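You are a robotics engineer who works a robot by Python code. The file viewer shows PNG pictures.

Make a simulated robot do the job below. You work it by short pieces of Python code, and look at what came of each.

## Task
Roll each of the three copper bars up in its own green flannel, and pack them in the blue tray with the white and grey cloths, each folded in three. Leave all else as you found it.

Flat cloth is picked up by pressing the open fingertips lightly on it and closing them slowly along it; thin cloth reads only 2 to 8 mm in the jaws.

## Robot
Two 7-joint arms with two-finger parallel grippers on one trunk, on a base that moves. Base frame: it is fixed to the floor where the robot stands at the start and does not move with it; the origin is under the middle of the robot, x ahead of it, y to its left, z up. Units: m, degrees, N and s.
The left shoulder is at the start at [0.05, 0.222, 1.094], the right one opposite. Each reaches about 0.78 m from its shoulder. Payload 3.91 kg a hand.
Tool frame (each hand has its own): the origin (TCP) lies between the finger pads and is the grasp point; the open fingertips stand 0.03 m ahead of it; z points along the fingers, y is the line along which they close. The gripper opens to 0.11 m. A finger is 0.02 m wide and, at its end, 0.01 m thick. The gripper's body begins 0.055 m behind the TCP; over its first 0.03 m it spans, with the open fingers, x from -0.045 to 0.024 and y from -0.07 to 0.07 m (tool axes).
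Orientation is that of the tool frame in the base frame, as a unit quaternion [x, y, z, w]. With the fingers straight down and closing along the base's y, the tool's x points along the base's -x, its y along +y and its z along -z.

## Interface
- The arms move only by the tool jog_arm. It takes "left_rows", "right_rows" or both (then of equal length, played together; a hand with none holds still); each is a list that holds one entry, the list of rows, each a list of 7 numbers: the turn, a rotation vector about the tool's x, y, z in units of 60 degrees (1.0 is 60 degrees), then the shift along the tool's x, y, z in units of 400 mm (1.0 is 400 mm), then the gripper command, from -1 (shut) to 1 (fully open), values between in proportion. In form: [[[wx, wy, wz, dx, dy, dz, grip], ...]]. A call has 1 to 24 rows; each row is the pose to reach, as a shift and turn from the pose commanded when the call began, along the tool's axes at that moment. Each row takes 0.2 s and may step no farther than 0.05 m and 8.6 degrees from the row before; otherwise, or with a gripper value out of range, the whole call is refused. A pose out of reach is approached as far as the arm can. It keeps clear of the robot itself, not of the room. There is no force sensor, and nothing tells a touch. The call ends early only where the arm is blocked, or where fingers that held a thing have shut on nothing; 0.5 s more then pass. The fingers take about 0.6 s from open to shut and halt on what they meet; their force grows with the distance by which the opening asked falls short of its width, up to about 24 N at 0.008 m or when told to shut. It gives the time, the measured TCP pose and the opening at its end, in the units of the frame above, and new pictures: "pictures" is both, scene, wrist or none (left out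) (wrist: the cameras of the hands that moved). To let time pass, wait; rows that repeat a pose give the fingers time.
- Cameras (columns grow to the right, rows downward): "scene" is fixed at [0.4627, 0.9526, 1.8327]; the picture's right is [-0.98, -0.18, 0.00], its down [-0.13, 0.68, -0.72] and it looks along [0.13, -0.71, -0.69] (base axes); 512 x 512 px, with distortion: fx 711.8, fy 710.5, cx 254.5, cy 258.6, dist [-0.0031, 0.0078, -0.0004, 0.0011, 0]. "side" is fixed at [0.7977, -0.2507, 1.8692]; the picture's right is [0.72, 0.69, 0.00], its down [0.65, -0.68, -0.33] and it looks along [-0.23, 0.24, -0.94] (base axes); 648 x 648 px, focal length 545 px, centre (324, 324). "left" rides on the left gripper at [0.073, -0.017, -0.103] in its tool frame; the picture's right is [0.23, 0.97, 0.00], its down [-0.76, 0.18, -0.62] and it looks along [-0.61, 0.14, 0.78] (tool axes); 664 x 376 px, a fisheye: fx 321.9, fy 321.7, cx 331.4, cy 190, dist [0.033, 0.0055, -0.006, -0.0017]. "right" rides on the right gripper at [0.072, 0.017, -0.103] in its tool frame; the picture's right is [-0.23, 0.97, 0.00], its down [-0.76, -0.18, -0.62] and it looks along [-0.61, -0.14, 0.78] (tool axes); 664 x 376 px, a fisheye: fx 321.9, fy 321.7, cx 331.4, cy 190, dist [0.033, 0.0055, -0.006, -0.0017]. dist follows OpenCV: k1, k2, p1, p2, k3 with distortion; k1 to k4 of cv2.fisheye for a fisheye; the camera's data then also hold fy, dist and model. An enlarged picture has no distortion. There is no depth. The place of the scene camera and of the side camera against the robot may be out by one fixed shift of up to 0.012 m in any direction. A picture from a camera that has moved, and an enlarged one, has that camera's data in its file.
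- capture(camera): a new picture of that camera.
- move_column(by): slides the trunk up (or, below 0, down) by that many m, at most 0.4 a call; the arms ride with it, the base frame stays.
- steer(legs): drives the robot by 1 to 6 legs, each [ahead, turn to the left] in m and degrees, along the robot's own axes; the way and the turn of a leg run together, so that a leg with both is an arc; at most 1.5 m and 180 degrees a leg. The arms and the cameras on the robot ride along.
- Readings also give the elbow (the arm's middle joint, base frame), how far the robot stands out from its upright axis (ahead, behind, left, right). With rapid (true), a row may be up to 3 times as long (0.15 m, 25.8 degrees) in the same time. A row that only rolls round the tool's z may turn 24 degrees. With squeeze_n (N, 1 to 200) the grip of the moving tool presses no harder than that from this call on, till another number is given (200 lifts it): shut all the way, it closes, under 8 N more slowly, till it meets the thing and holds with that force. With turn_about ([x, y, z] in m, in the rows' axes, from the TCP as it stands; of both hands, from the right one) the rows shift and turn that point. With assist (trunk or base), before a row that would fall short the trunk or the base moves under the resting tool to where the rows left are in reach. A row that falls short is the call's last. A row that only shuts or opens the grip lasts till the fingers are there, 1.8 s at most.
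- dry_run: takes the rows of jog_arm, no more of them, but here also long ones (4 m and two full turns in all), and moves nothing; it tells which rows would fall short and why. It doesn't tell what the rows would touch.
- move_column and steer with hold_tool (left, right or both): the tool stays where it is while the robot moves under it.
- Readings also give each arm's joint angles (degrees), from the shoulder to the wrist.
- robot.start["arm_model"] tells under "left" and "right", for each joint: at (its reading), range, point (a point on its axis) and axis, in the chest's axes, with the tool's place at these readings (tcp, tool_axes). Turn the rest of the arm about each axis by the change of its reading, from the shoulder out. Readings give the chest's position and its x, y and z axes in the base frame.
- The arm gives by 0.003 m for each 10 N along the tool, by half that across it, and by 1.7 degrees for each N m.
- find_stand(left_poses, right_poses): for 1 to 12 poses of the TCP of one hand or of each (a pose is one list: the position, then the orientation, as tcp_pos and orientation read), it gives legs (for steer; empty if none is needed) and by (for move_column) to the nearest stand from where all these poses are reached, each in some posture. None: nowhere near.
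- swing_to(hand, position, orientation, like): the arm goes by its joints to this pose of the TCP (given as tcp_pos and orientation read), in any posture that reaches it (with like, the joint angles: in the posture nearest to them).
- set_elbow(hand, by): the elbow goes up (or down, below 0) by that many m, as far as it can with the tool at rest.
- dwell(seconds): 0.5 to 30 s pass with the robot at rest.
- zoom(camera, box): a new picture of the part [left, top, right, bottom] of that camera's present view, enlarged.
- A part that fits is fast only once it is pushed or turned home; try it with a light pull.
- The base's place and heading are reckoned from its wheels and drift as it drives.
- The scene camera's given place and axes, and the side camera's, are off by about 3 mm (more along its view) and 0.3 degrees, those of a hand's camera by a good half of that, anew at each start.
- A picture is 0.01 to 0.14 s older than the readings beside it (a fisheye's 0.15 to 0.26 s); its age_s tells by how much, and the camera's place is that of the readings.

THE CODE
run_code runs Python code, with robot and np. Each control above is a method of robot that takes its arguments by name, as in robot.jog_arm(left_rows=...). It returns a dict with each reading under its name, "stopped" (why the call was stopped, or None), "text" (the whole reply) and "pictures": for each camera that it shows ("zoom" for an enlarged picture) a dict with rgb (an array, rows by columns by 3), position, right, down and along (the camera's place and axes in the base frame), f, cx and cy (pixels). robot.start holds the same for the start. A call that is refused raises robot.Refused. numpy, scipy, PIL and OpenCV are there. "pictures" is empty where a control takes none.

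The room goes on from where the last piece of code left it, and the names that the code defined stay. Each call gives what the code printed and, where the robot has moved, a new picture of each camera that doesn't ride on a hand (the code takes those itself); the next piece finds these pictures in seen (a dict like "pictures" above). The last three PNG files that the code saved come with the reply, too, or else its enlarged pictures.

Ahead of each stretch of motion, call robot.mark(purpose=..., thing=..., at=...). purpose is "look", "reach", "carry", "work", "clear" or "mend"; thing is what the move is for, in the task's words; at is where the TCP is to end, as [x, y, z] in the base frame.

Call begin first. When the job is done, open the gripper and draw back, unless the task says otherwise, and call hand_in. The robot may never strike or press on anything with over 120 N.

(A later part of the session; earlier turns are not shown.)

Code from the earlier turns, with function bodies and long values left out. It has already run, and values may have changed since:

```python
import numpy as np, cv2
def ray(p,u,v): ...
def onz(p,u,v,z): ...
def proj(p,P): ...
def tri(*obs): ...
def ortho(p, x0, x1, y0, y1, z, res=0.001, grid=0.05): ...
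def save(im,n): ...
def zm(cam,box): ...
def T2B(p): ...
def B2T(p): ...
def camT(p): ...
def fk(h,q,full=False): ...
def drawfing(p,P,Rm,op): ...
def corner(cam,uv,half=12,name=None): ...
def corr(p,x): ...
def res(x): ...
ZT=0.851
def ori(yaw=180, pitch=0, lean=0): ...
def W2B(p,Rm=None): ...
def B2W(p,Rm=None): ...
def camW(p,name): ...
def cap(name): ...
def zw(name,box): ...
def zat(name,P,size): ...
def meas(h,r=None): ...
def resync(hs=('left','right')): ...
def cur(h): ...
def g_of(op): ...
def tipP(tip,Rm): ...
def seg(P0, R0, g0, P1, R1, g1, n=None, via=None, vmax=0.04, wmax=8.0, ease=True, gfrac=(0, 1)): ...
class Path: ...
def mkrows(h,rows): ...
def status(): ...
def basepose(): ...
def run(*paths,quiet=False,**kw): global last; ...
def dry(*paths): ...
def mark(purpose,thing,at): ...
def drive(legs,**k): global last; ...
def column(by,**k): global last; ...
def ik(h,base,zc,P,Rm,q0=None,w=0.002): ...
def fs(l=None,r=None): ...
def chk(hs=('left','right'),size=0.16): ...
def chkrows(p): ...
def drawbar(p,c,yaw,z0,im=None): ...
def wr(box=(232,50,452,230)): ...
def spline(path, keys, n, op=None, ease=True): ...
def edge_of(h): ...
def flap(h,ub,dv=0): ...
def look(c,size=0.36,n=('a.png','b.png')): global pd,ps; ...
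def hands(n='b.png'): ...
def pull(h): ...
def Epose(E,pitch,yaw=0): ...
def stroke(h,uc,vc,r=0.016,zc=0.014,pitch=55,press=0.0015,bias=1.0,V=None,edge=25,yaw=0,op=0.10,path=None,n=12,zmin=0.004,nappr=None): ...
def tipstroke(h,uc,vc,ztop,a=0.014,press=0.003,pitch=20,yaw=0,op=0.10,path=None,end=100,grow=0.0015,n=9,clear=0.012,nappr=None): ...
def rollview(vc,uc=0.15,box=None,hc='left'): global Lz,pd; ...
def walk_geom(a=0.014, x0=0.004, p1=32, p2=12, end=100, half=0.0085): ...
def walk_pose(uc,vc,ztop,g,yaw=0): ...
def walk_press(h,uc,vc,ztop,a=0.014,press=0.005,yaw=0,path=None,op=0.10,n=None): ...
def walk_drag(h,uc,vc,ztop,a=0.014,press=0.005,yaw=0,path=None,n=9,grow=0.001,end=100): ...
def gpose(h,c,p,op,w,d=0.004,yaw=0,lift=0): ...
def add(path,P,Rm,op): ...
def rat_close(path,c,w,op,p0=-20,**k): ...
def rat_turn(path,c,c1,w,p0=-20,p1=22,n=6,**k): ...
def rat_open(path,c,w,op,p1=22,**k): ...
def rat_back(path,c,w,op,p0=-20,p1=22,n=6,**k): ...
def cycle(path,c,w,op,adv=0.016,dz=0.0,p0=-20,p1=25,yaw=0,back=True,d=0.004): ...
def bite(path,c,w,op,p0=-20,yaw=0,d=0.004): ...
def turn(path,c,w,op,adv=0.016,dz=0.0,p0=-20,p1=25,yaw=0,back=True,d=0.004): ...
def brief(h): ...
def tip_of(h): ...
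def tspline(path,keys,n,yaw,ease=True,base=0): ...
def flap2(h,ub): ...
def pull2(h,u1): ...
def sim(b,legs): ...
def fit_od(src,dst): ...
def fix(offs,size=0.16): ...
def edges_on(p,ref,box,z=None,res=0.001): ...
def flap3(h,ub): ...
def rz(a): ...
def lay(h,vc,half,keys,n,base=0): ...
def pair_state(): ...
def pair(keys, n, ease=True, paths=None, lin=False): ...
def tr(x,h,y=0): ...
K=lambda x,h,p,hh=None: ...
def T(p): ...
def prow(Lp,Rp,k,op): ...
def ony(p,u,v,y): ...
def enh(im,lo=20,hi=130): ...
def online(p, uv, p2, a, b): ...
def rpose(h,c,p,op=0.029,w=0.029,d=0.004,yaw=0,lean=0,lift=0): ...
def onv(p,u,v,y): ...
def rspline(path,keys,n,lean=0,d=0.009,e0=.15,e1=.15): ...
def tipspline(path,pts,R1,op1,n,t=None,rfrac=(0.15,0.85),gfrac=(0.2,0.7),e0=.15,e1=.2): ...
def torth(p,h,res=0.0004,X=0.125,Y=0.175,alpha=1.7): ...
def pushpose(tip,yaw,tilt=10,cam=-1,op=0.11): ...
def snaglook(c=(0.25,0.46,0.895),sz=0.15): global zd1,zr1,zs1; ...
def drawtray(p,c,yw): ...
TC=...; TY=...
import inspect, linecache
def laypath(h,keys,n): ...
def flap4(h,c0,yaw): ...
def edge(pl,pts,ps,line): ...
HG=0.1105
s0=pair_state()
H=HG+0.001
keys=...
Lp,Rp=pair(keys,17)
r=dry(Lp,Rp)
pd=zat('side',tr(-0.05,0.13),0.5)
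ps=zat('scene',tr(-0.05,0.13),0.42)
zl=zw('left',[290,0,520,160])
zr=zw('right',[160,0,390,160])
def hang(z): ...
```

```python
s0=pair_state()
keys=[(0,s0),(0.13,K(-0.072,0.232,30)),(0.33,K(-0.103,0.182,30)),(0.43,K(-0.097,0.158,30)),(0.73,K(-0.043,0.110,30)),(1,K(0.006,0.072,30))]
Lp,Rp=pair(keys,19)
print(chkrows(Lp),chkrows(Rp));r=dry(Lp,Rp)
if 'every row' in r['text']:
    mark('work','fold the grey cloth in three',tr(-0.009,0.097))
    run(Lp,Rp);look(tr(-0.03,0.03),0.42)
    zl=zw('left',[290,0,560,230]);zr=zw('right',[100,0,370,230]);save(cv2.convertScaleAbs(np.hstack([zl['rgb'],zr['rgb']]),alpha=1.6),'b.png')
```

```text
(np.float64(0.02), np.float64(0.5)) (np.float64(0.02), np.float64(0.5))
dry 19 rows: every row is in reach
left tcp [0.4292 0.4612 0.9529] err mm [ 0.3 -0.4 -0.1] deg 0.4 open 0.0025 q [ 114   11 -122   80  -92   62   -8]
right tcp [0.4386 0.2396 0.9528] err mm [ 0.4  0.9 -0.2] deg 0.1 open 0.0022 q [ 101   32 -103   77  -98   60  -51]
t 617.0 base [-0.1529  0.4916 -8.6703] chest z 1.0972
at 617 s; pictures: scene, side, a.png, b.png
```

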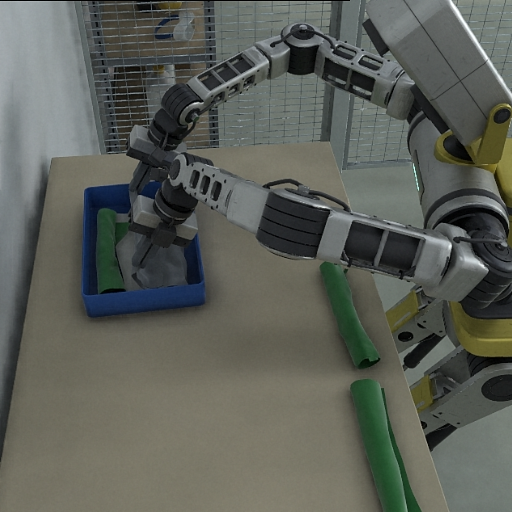

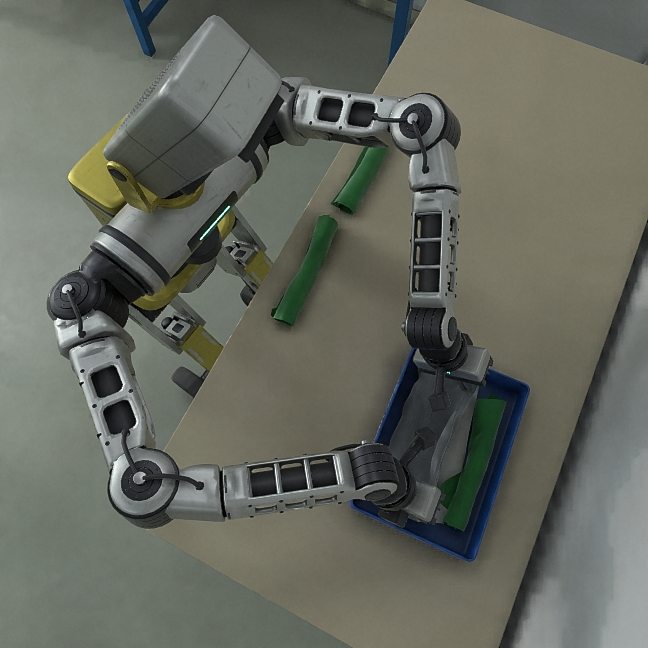

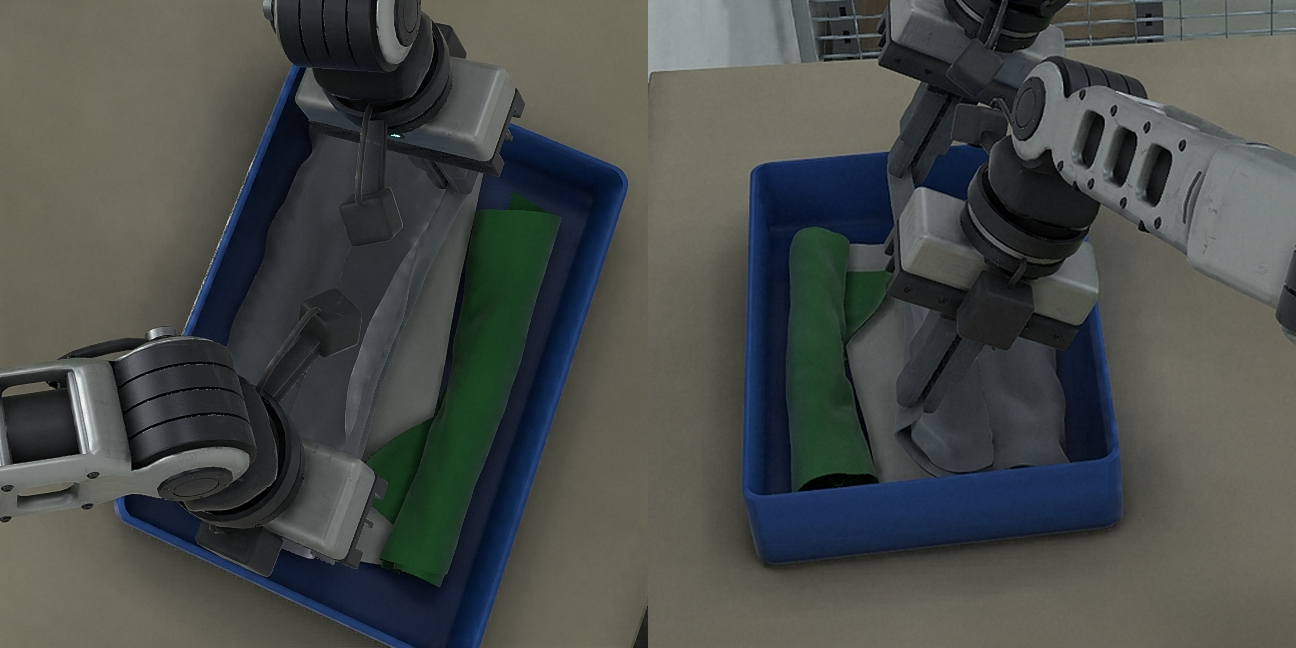

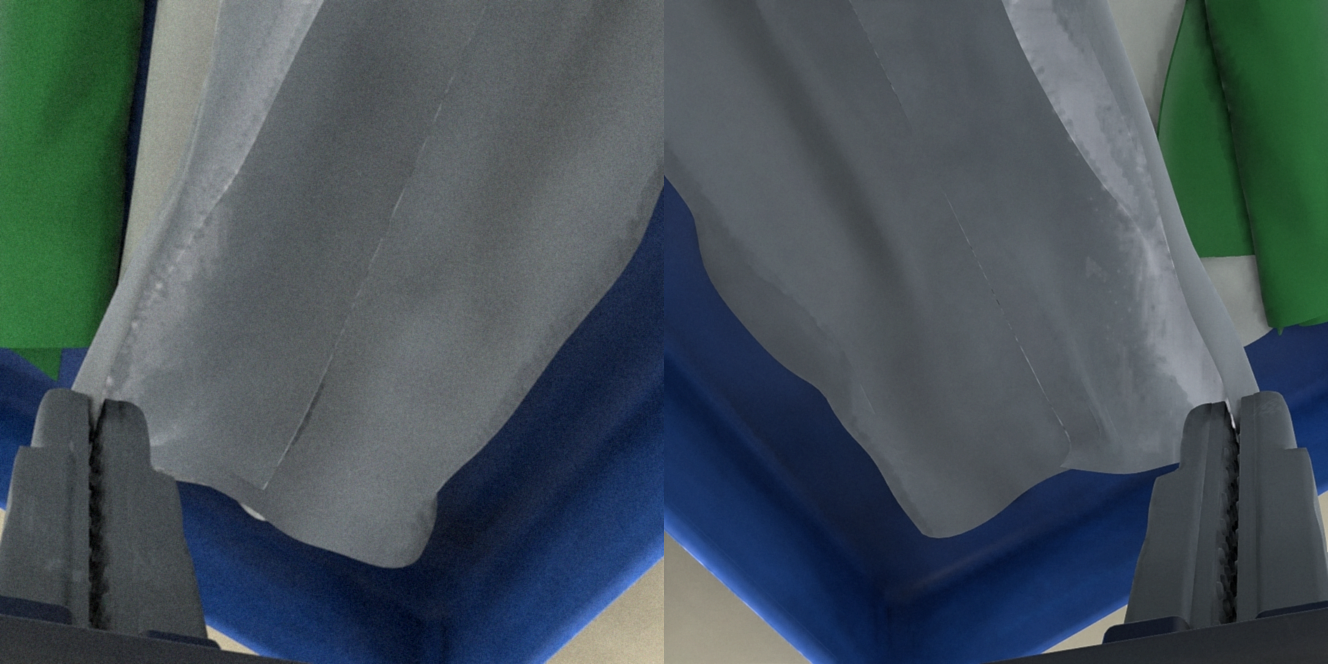

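```python
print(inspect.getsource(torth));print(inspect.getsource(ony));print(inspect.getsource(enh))
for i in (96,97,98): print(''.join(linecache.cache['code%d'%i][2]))
k=512/648
print('flap corner L',T(tri((zl,265,489),(ps,(985-648)*k,468*k))[0]))
for nm,z,a in(('L flap',zl,(265,489)),('L flap mid',zl,(440,110)),('R flap',zr,(1065-664,467)),('R flap mid',zr,(915-664,140))):
    print(nm,[np.round(T(onz(z,*a,TC[2]+h)),3) for h in(0.008,0.02,0.03)])
for nm,z,a in(('L bot',zl,(400,567)),('L bot2',zl,(640,235)),('R bot',zr,(935-664,537)),('R bot2',zr,(700-664,260))):
    print(nm,np.round(T(onz(z,*a,TC[2]+0.003)),3))
z=zat('scene',tr(-0.02,0.04,0.12),0.16);save(cv2.convertScaleAbs(cv2.resize(z['rgb'],(900,900),interpolation=cv2.INTER_CUBIC),alpha=2),'c.png')
```

```text
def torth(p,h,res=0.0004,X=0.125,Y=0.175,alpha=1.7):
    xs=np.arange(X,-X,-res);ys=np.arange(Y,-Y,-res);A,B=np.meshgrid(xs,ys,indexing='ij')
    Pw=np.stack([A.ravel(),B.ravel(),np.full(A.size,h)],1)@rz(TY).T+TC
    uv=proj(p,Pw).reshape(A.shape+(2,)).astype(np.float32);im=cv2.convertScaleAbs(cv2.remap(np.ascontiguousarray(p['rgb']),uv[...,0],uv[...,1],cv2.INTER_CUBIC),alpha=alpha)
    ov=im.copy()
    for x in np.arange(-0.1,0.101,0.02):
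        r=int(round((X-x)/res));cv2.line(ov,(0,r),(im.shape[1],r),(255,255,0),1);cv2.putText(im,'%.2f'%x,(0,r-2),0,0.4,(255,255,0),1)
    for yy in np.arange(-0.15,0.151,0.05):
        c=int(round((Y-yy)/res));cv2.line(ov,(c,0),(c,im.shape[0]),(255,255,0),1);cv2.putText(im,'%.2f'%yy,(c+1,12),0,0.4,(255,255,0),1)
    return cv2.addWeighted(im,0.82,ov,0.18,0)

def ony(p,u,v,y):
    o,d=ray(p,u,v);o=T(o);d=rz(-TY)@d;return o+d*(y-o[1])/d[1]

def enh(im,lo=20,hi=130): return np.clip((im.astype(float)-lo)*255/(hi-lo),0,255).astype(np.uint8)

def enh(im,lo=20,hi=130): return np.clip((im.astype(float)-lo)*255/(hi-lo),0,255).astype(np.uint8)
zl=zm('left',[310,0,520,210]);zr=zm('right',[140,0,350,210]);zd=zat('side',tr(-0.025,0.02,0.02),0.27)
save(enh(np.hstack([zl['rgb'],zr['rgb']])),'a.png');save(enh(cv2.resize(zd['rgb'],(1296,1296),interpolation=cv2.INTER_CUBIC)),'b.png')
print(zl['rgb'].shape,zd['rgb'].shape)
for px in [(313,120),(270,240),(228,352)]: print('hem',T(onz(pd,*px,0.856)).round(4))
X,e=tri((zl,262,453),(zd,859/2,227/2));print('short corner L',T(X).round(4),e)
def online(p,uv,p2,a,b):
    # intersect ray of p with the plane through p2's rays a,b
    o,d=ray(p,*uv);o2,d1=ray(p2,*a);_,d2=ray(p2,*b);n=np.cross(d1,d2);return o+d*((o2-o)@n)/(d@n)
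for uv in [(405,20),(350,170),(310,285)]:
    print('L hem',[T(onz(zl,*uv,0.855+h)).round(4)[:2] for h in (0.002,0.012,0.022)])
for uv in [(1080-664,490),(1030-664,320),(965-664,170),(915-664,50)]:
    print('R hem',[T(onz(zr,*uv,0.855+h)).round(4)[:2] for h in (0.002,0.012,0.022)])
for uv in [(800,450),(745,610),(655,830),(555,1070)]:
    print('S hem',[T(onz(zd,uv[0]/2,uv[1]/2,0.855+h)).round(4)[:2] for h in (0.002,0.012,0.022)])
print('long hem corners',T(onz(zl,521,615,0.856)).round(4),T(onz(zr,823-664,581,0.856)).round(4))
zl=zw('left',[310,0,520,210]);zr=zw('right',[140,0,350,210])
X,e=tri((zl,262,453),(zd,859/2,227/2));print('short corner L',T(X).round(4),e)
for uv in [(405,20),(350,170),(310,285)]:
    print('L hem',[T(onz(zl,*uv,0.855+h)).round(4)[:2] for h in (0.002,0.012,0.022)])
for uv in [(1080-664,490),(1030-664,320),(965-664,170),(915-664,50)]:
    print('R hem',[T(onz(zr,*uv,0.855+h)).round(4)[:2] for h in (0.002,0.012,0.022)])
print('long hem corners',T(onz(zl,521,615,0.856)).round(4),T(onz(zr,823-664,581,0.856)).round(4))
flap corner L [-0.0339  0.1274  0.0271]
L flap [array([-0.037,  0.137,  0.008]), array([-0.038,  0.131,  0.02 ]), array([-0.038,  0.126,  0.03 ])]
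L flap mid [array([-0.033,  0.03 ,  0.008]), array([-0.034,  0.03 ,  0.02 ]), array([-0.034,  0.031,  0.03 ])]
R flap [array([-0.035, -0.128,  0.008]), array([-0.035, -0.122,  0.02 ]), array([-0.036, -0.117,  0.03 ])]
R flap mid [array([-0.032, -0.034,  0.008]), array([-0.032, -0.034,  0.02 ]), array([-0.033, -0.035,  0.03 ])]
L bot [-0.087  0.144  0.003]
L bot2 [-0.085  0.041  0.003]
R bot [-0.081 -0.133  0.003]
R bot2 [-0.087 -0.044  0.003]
at 617 s; pictures: c.png
```

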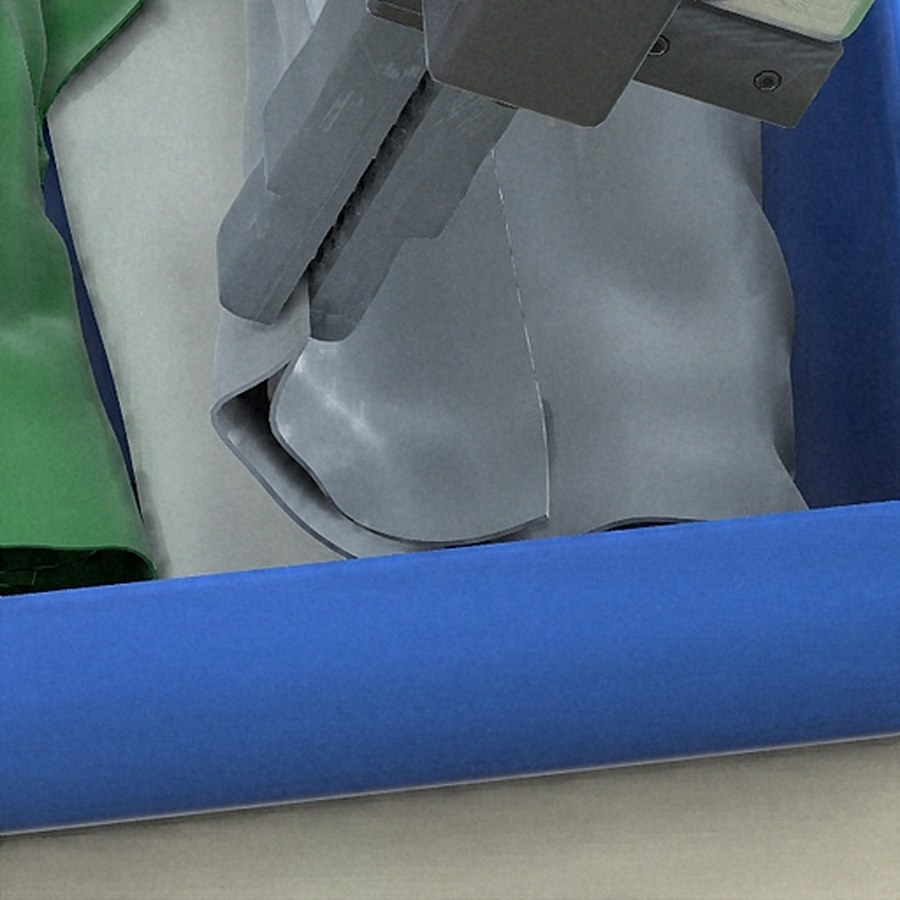

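```python
s0=pair_state()
keys=[(0,s0),(0.45,K(-0.003,0.089,30)),(0.7,K(-0.013,0.091,28)),(1,K(-0.026,0.080,25))]
Lp,Rp=pair(keys,7)
print(chkrows(Lp),chkrows(Rp));r=dry(Lp,Rp)
def gview(c=-0.03):
    global zl,zr,z
    look(tr(c,0.03),0.42)
    zl=zw('left',[290,0,560,230]);zr=zw('right',[100,0,370,230]);save(cv2.convertScaleAbs(np.hstack([zl['rgb'],zr['rgb']]),alpha=1.6),'b.png')
    z=zat('scene',tr(c,0.04,0.12),0.16);z2=zat('side',tr(c,0.02,-0.12),0.16)
    save(cv2.convertScaleAbs(np.hstack([cv2.resize(z['rgb'],(760,760),interpolation=cv2.INTER_CUBIC),cv2.resize(z2['rgb'],(760,760),interpolation=cv2.INTER_CUBIC)]),alpha=2),'c.png')
if 'every row' in r['text']:
    run(Lp,Rp);gview()
```

```text
(np.float64(0.009), np.float64(1.7)) (np.float64(0.009), np.float64(1.7))
dry 7 rows: every row is in reach
left tcp [0.3993 0.46   0.9626] err mm [ 0.1 -0.2  0.4] deg 0.3 open 0.0025 q [ 115   12 -119   84  -88   66   -9]
right tcp [0.4092 0.2375 0.9621] err mm [ 0.6  0.  -0.1] deg 0.2 open 0.0022 q [ 103   34 -103   81  -94   66  -52]
t 619.0 base [-0.1529  0.4916 -8.6703] chest z 1.0972
at 619 s; pictures: scene, side, a.png, b.png, c.png
```

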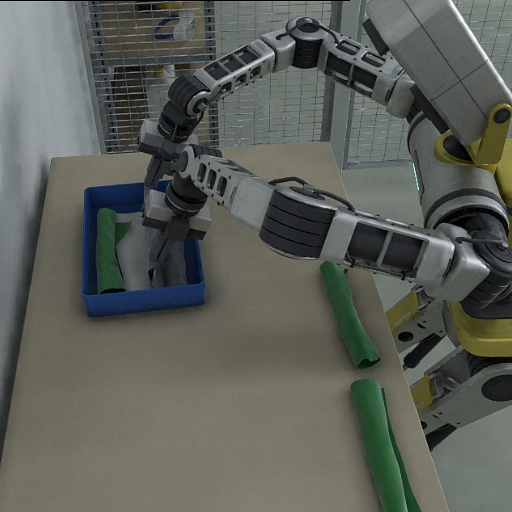

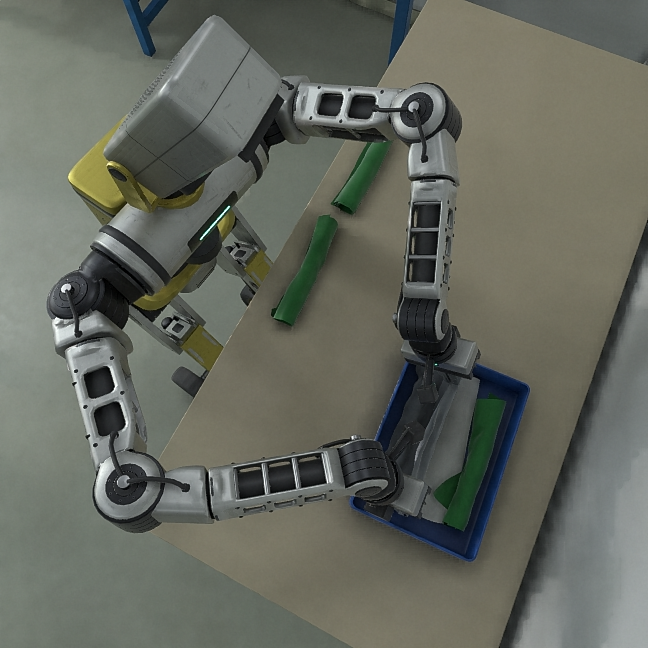

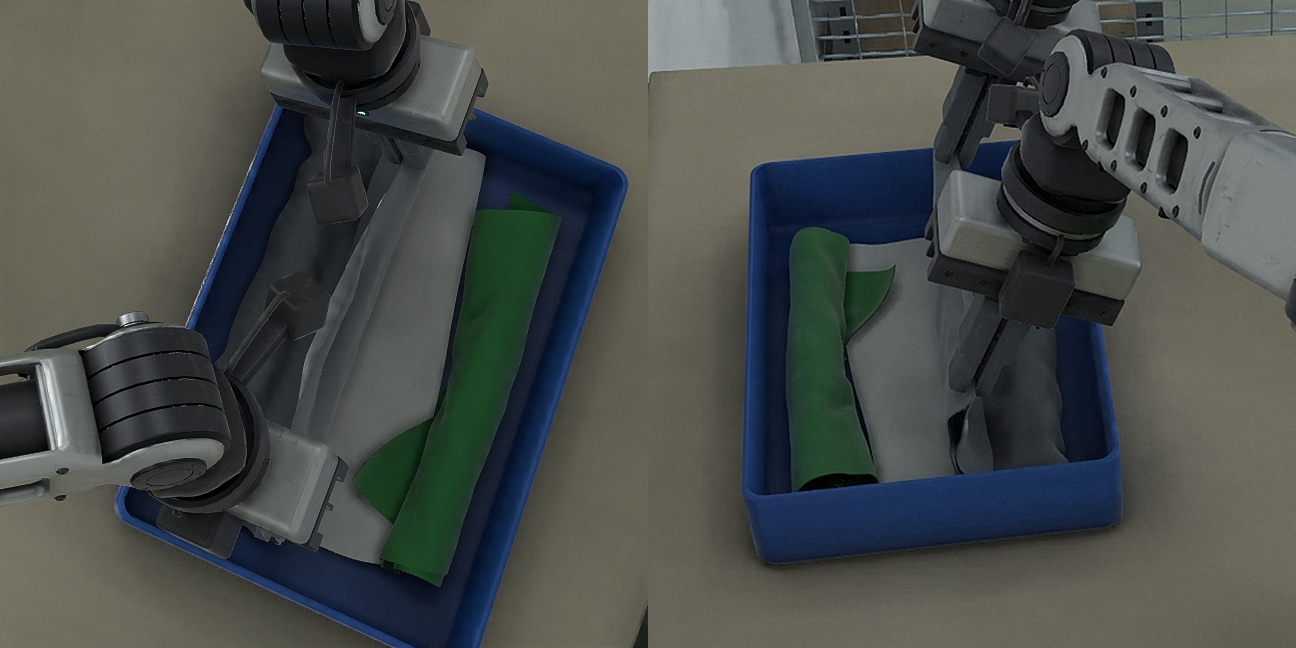

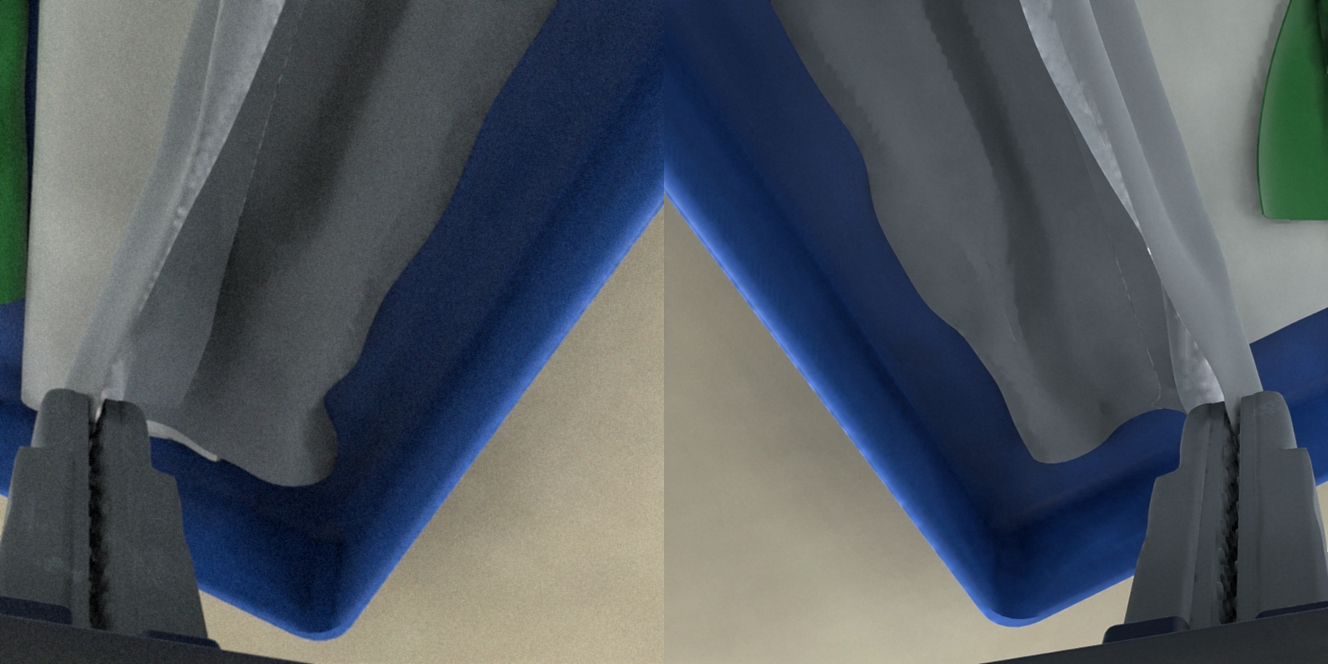

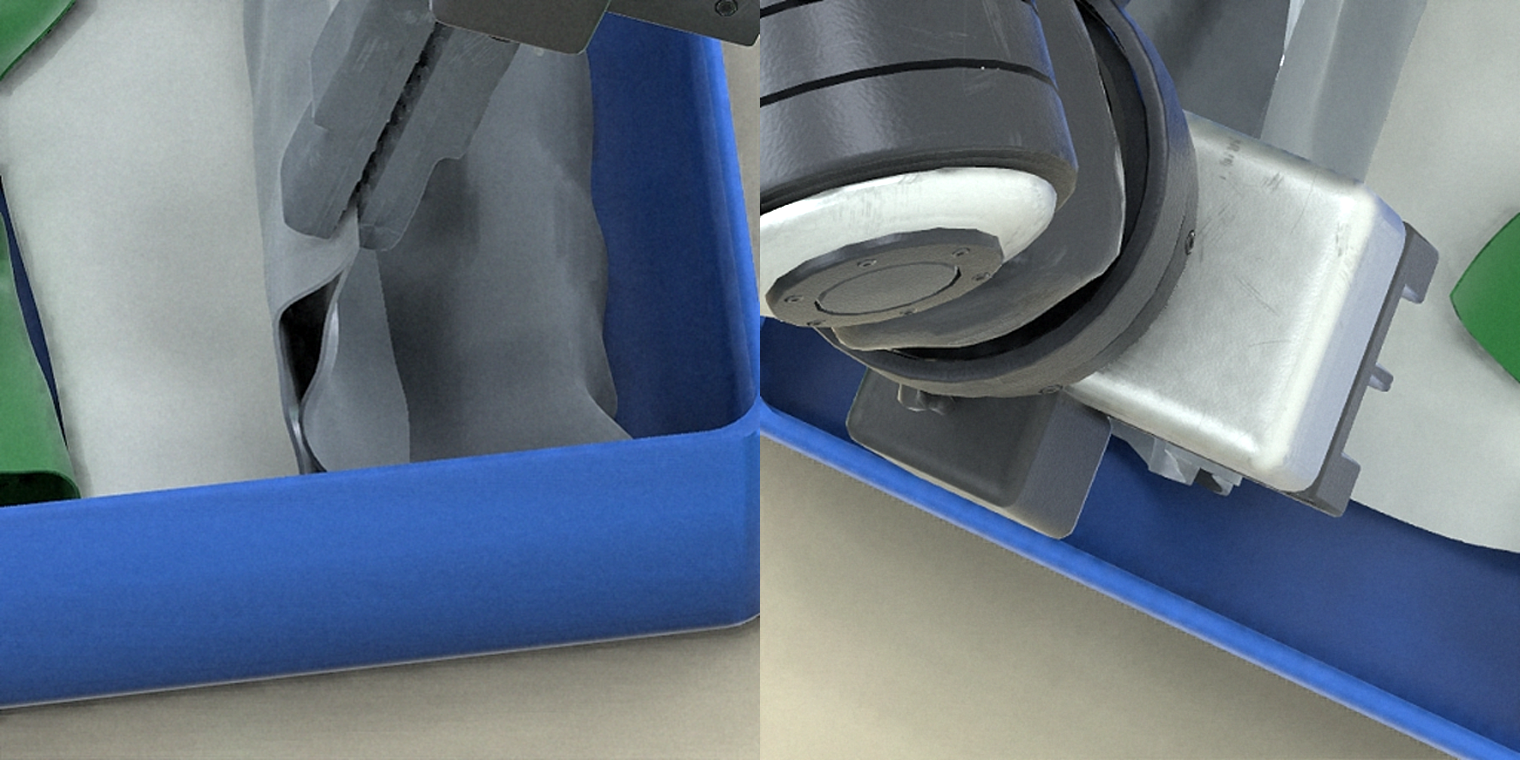

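```python
s0=pair_state()
keys=[(0,s0),(0.35,K(-0.047,0.077,20)),(0.68,K(-0.064,0.064,15)),(1,K(-0.071,0.043,10))]
Lp,Rp=pair(keys,8)
print(chkrows(Lp),chkrows(Rp));r=dry(Lp,Rp)
if 'every row' in r['text']:
    run(Lp,Rp);gview(-0.04)
    zl=zw('left',[200,0,480,280]);zr=zw('right',[180,0,460,280]);save(cv2.convertScaleAbs(np.hstack([zl['rgb'],zr['rgb']]),alpha=1.6),'b.png')
```

```text
(np.float64(0.01), np.float64(2.3)) (np.float64(0.01), np.float64(2.3))
dry 8 rows: every row is in reach
left tcp [0.3616 0.4585 0.9274] err mm [-0.1 -0.2 -0.1] deg 0.2 open 0.0025 q [ 111   13 -117   82  -76   70  -16]
right tcp [0.3712 0.2358 0.9272] err mm [ 0.2 -0.2 -0.3] deg 0.2 open 0.0022 q [ 102   33 -105   79  -85   75  -56]
t 621.0 base [-0.1529  0.4916 -8.6703] chest z 1.0968
at 621 s; pictures: scene, side, a.png, c.png, b.png
```

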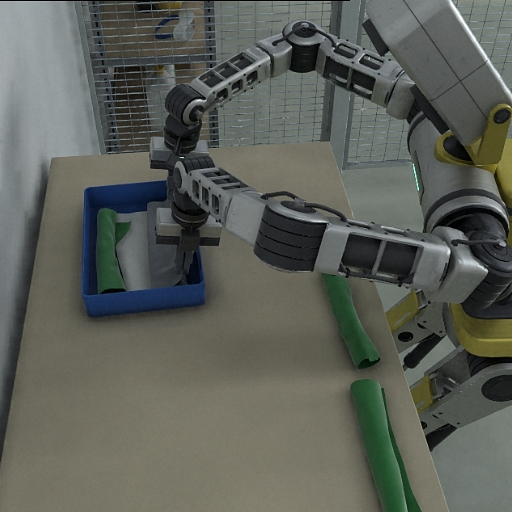

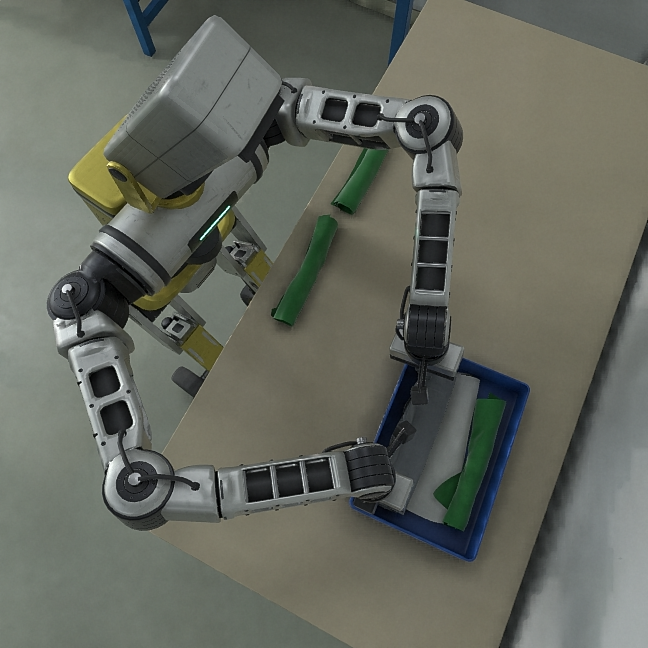

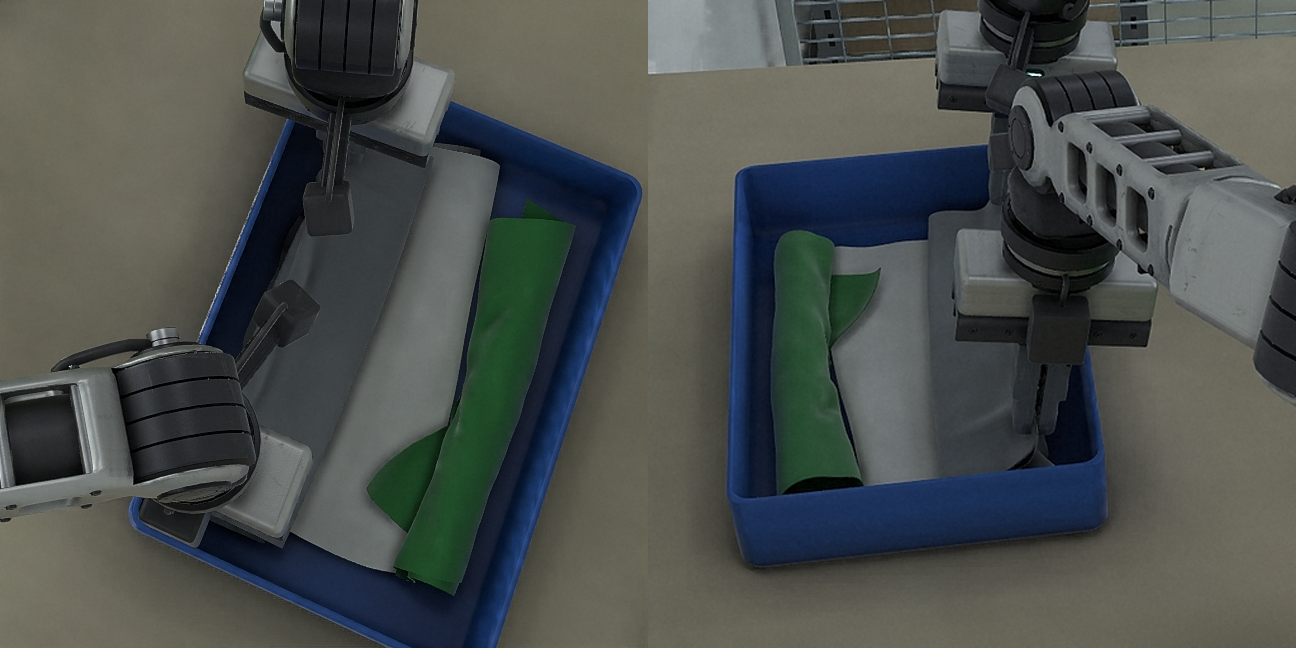

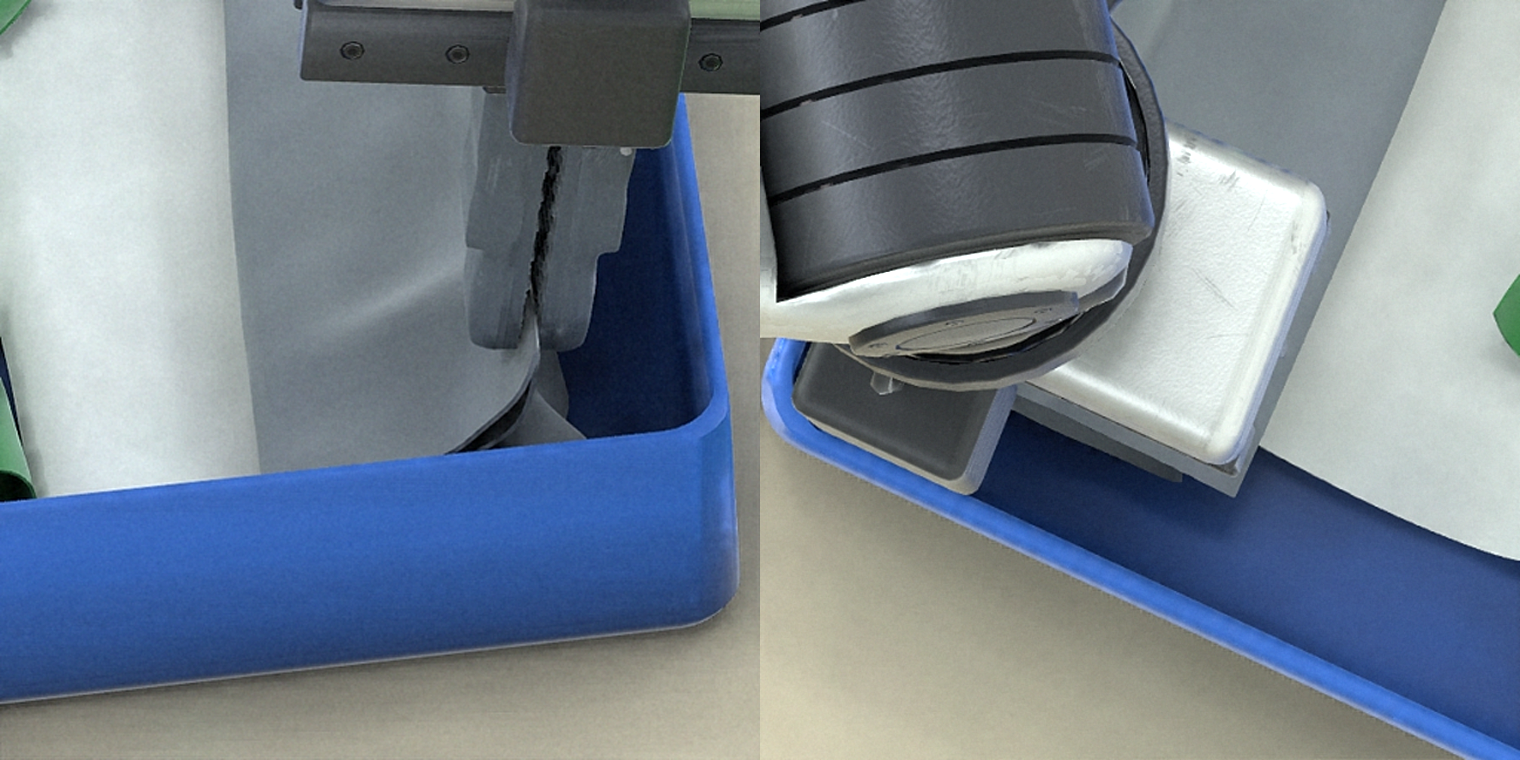

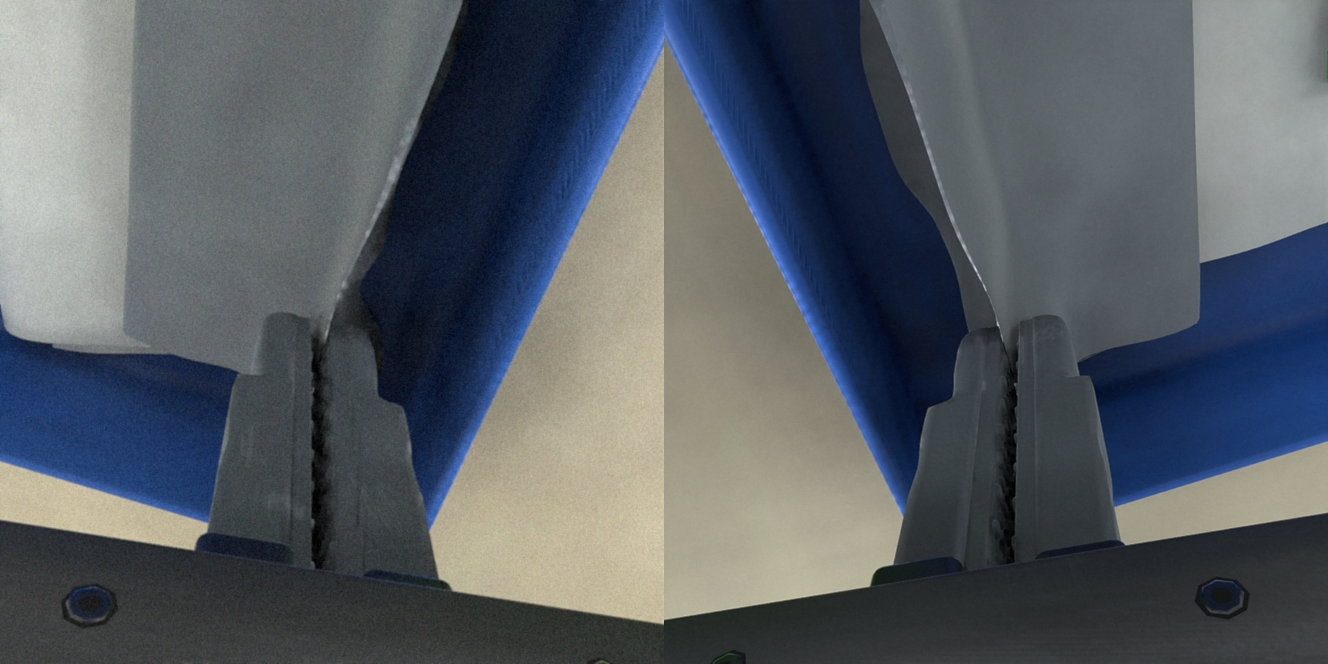

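```python
s0=pair_state()
Lp,Rp=pair([(0,s0),(0.5,K(-0.070,0.028,8)),(1,K(-0.068,0.0145,7))],4)
run(Lp,Rp,quiet=True);brief('left');brief('right')
Lp,Rp=Path('left'),Path('right')
for x,h,p,op in [(-0.069,0.015,6,0.012),(-0.070,0.0155,5,0.018),(-0.075,0.0165,3,0.018),(-0.078,0.021,2,0.018),(-0.078,0.035,2,0.018),(-0.078,0.060,6,0.018),(-0.082,0.085,11,0.024),(-0.090,0.105,11,0.032)]:
    prow(Lp,Rp,K(x,h,p),op)
print(chkrows(Lp),chkrows(Rp));r=dry(Lp,Rp)
if 'every row' in r['text']:
    mark('clear','grey cloth',tr(-0.095,0.134));run(Lp,Rp)
    look(tr(-0.01,0.01),0.42);hands()
    save(np.hstack([torth(pd,0.008),torth(ps,0.008)]),'c.png')
```

```text
left open 0.0025 err [ 0.  -0.2  0.4] q [ 106   12 -117   77  -75   69  -19]
right open 0.0022 err [0.4 0.3 0. ] q [  98   30 -106   74  -84   75  -58]
(np.float64(0.025), np.float64(5.0)) (np.float64(0.025), np.float64(5.0))
dry 8 rows: every row is in reach
left tcp [0.3425 0.4584 0.9894] err mm [ 0.3  0.5 -0. ] deg 0.2 open 0.0316 q [ 117   15 -112   85  -73   76  -14]
right tcp [0.3513 0.2347 0.9892] err mm [-0.3 -0.4 -0.2] deg 0.4 open 0.0322 q [ 108   36 -101   84  -82   81  -54]
t 624.2 base [-0.1529  0.4916 -8.6703] chest z 1.0968
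at 624 s; pictures: scene, side, a.png, b.png, c.png
```

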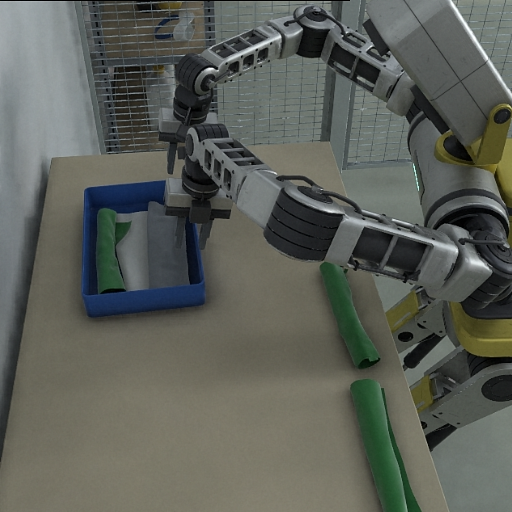

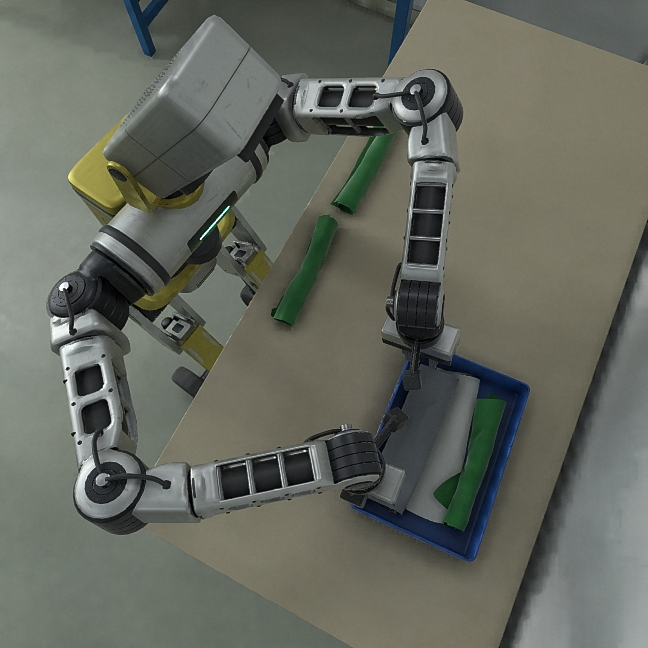

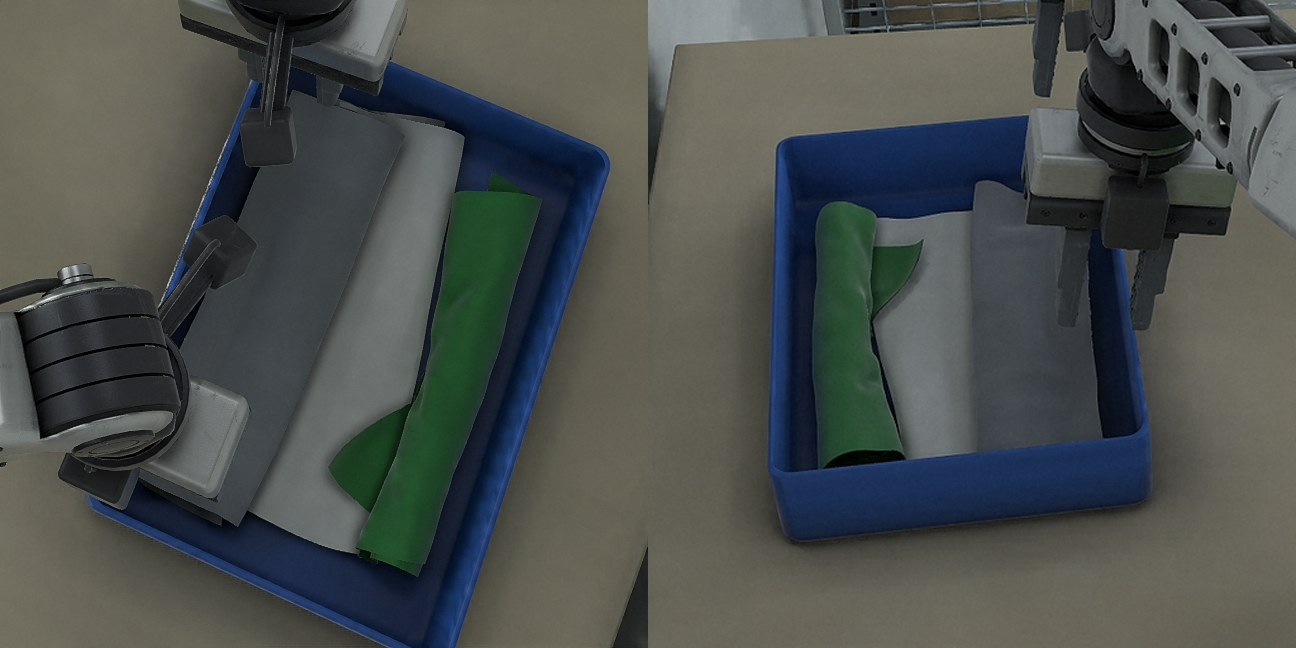

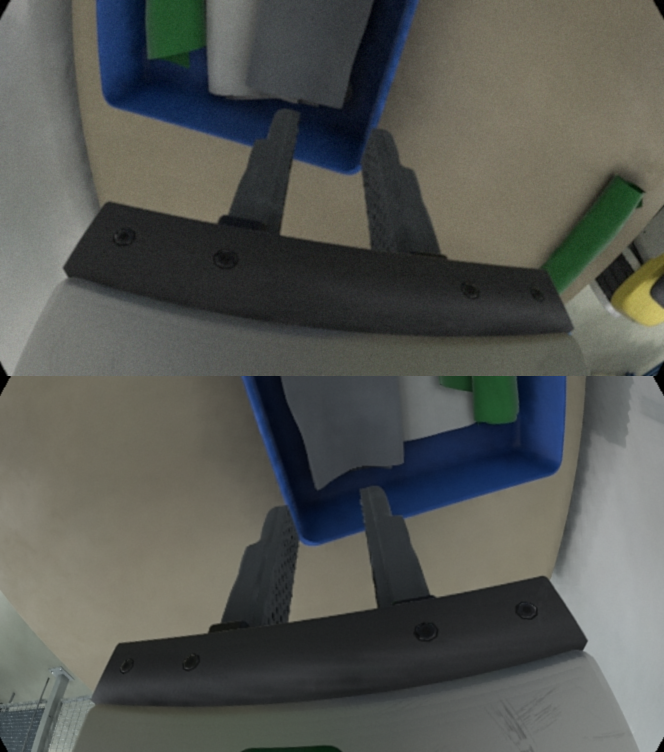

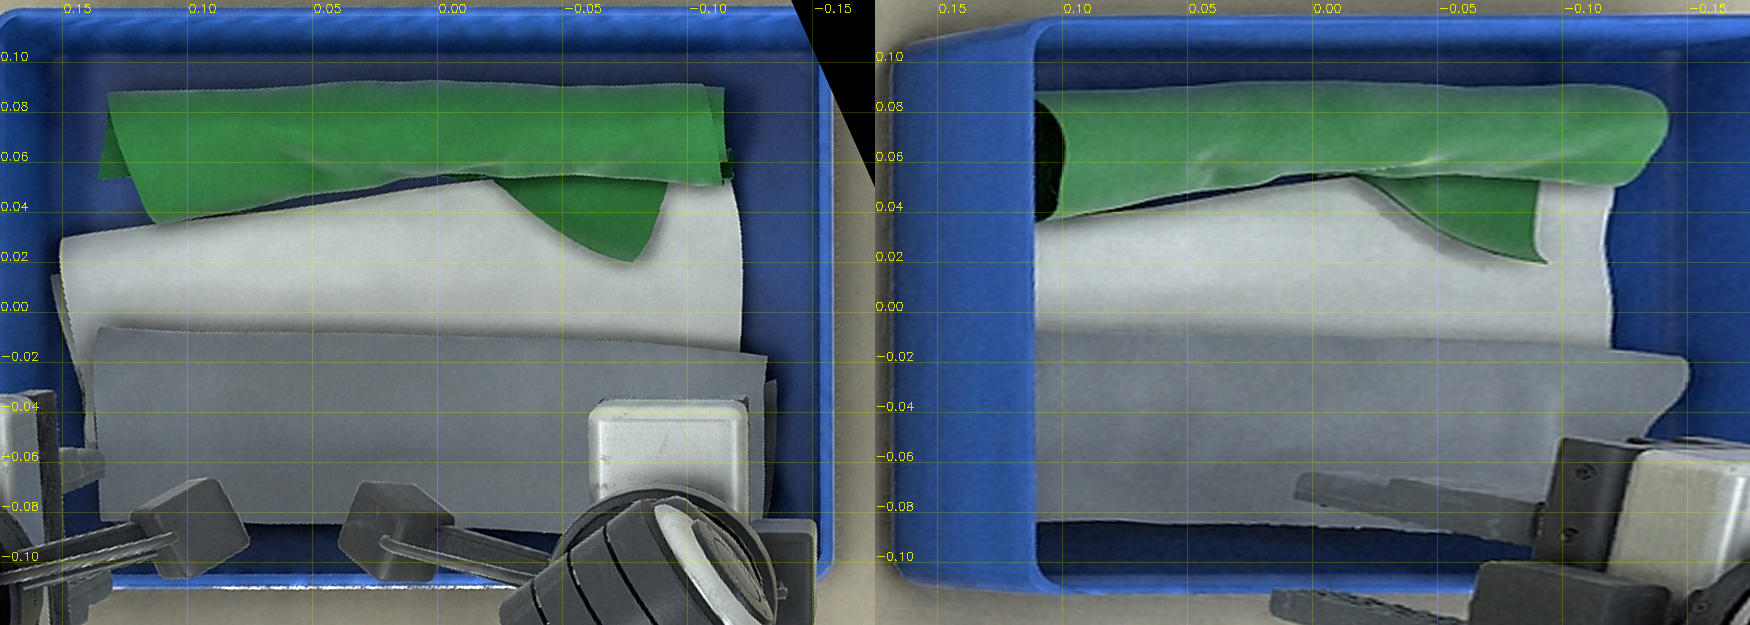

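```python
b=sim(basepose(),[[-0.10,25]])
for nm,h,c,p,ln in[('Cr','right',[0.082,0.774,0.867],-4,15),('Cl','left',[0.082,0.914,0.867],-4,-15),('Ar','right',[0.083,0.498,0.867],-4,15),('Al','left',[0.070,0.638,0.867],-4,-15)]:
    P,Rm=rpose(h,c,p,d=0.010,lean=ln);print(nm,*ik(h,b,1.097,P,Rm)[:3])
mark('reach','roll of bar C',[0.082,0.914,0.887])
drive([[-0.10,25]]);save(chk(),'a.png')
zd=zat('side',[0.08,0.71,0.86],0.6);zs=zat('scene',[0.08,0.71,0.86],0.6)
save(cv2.convertScaleAbs(np.vstack([ortho(p,0.0,0.14,0.42,1.0,0.867,res=0.0004,grid=0.02) for p in(zd,zs)]),alpha=1.4),'b.png')
```

```text
[-0.2519  0.4849 16.3297]
Cr [ 85  -9 -89  73 -94  75   8] 0.0 0.0
Cl [ 76  62 -76  89 -81  93 -79] 0.0 0.0
Ar [ 75  45 -80 129 -97  80   9] 0.0 0.0
Al [ 78  36 -82 114 -88  84 -29] 0.0 0.0
stopped None
left tcp [0.2145 0.6588 0.9897] err mm [0. 0. 0.] deg 0.0 open 0.0316 q [ 117   14 -112   85  -73   76  -14]
right tcp [0.3143 0.4601 0.9891] err mm [0. 0. 0.] deg 0.0 open 0.0322 q [ 107   36 -101   84  -82   81  -54]
t 626.1 base [-0.2515  0.4849 15.4297] chest z 1.0968
at 626 s; pictures: scene, side, a.png, b.png
```

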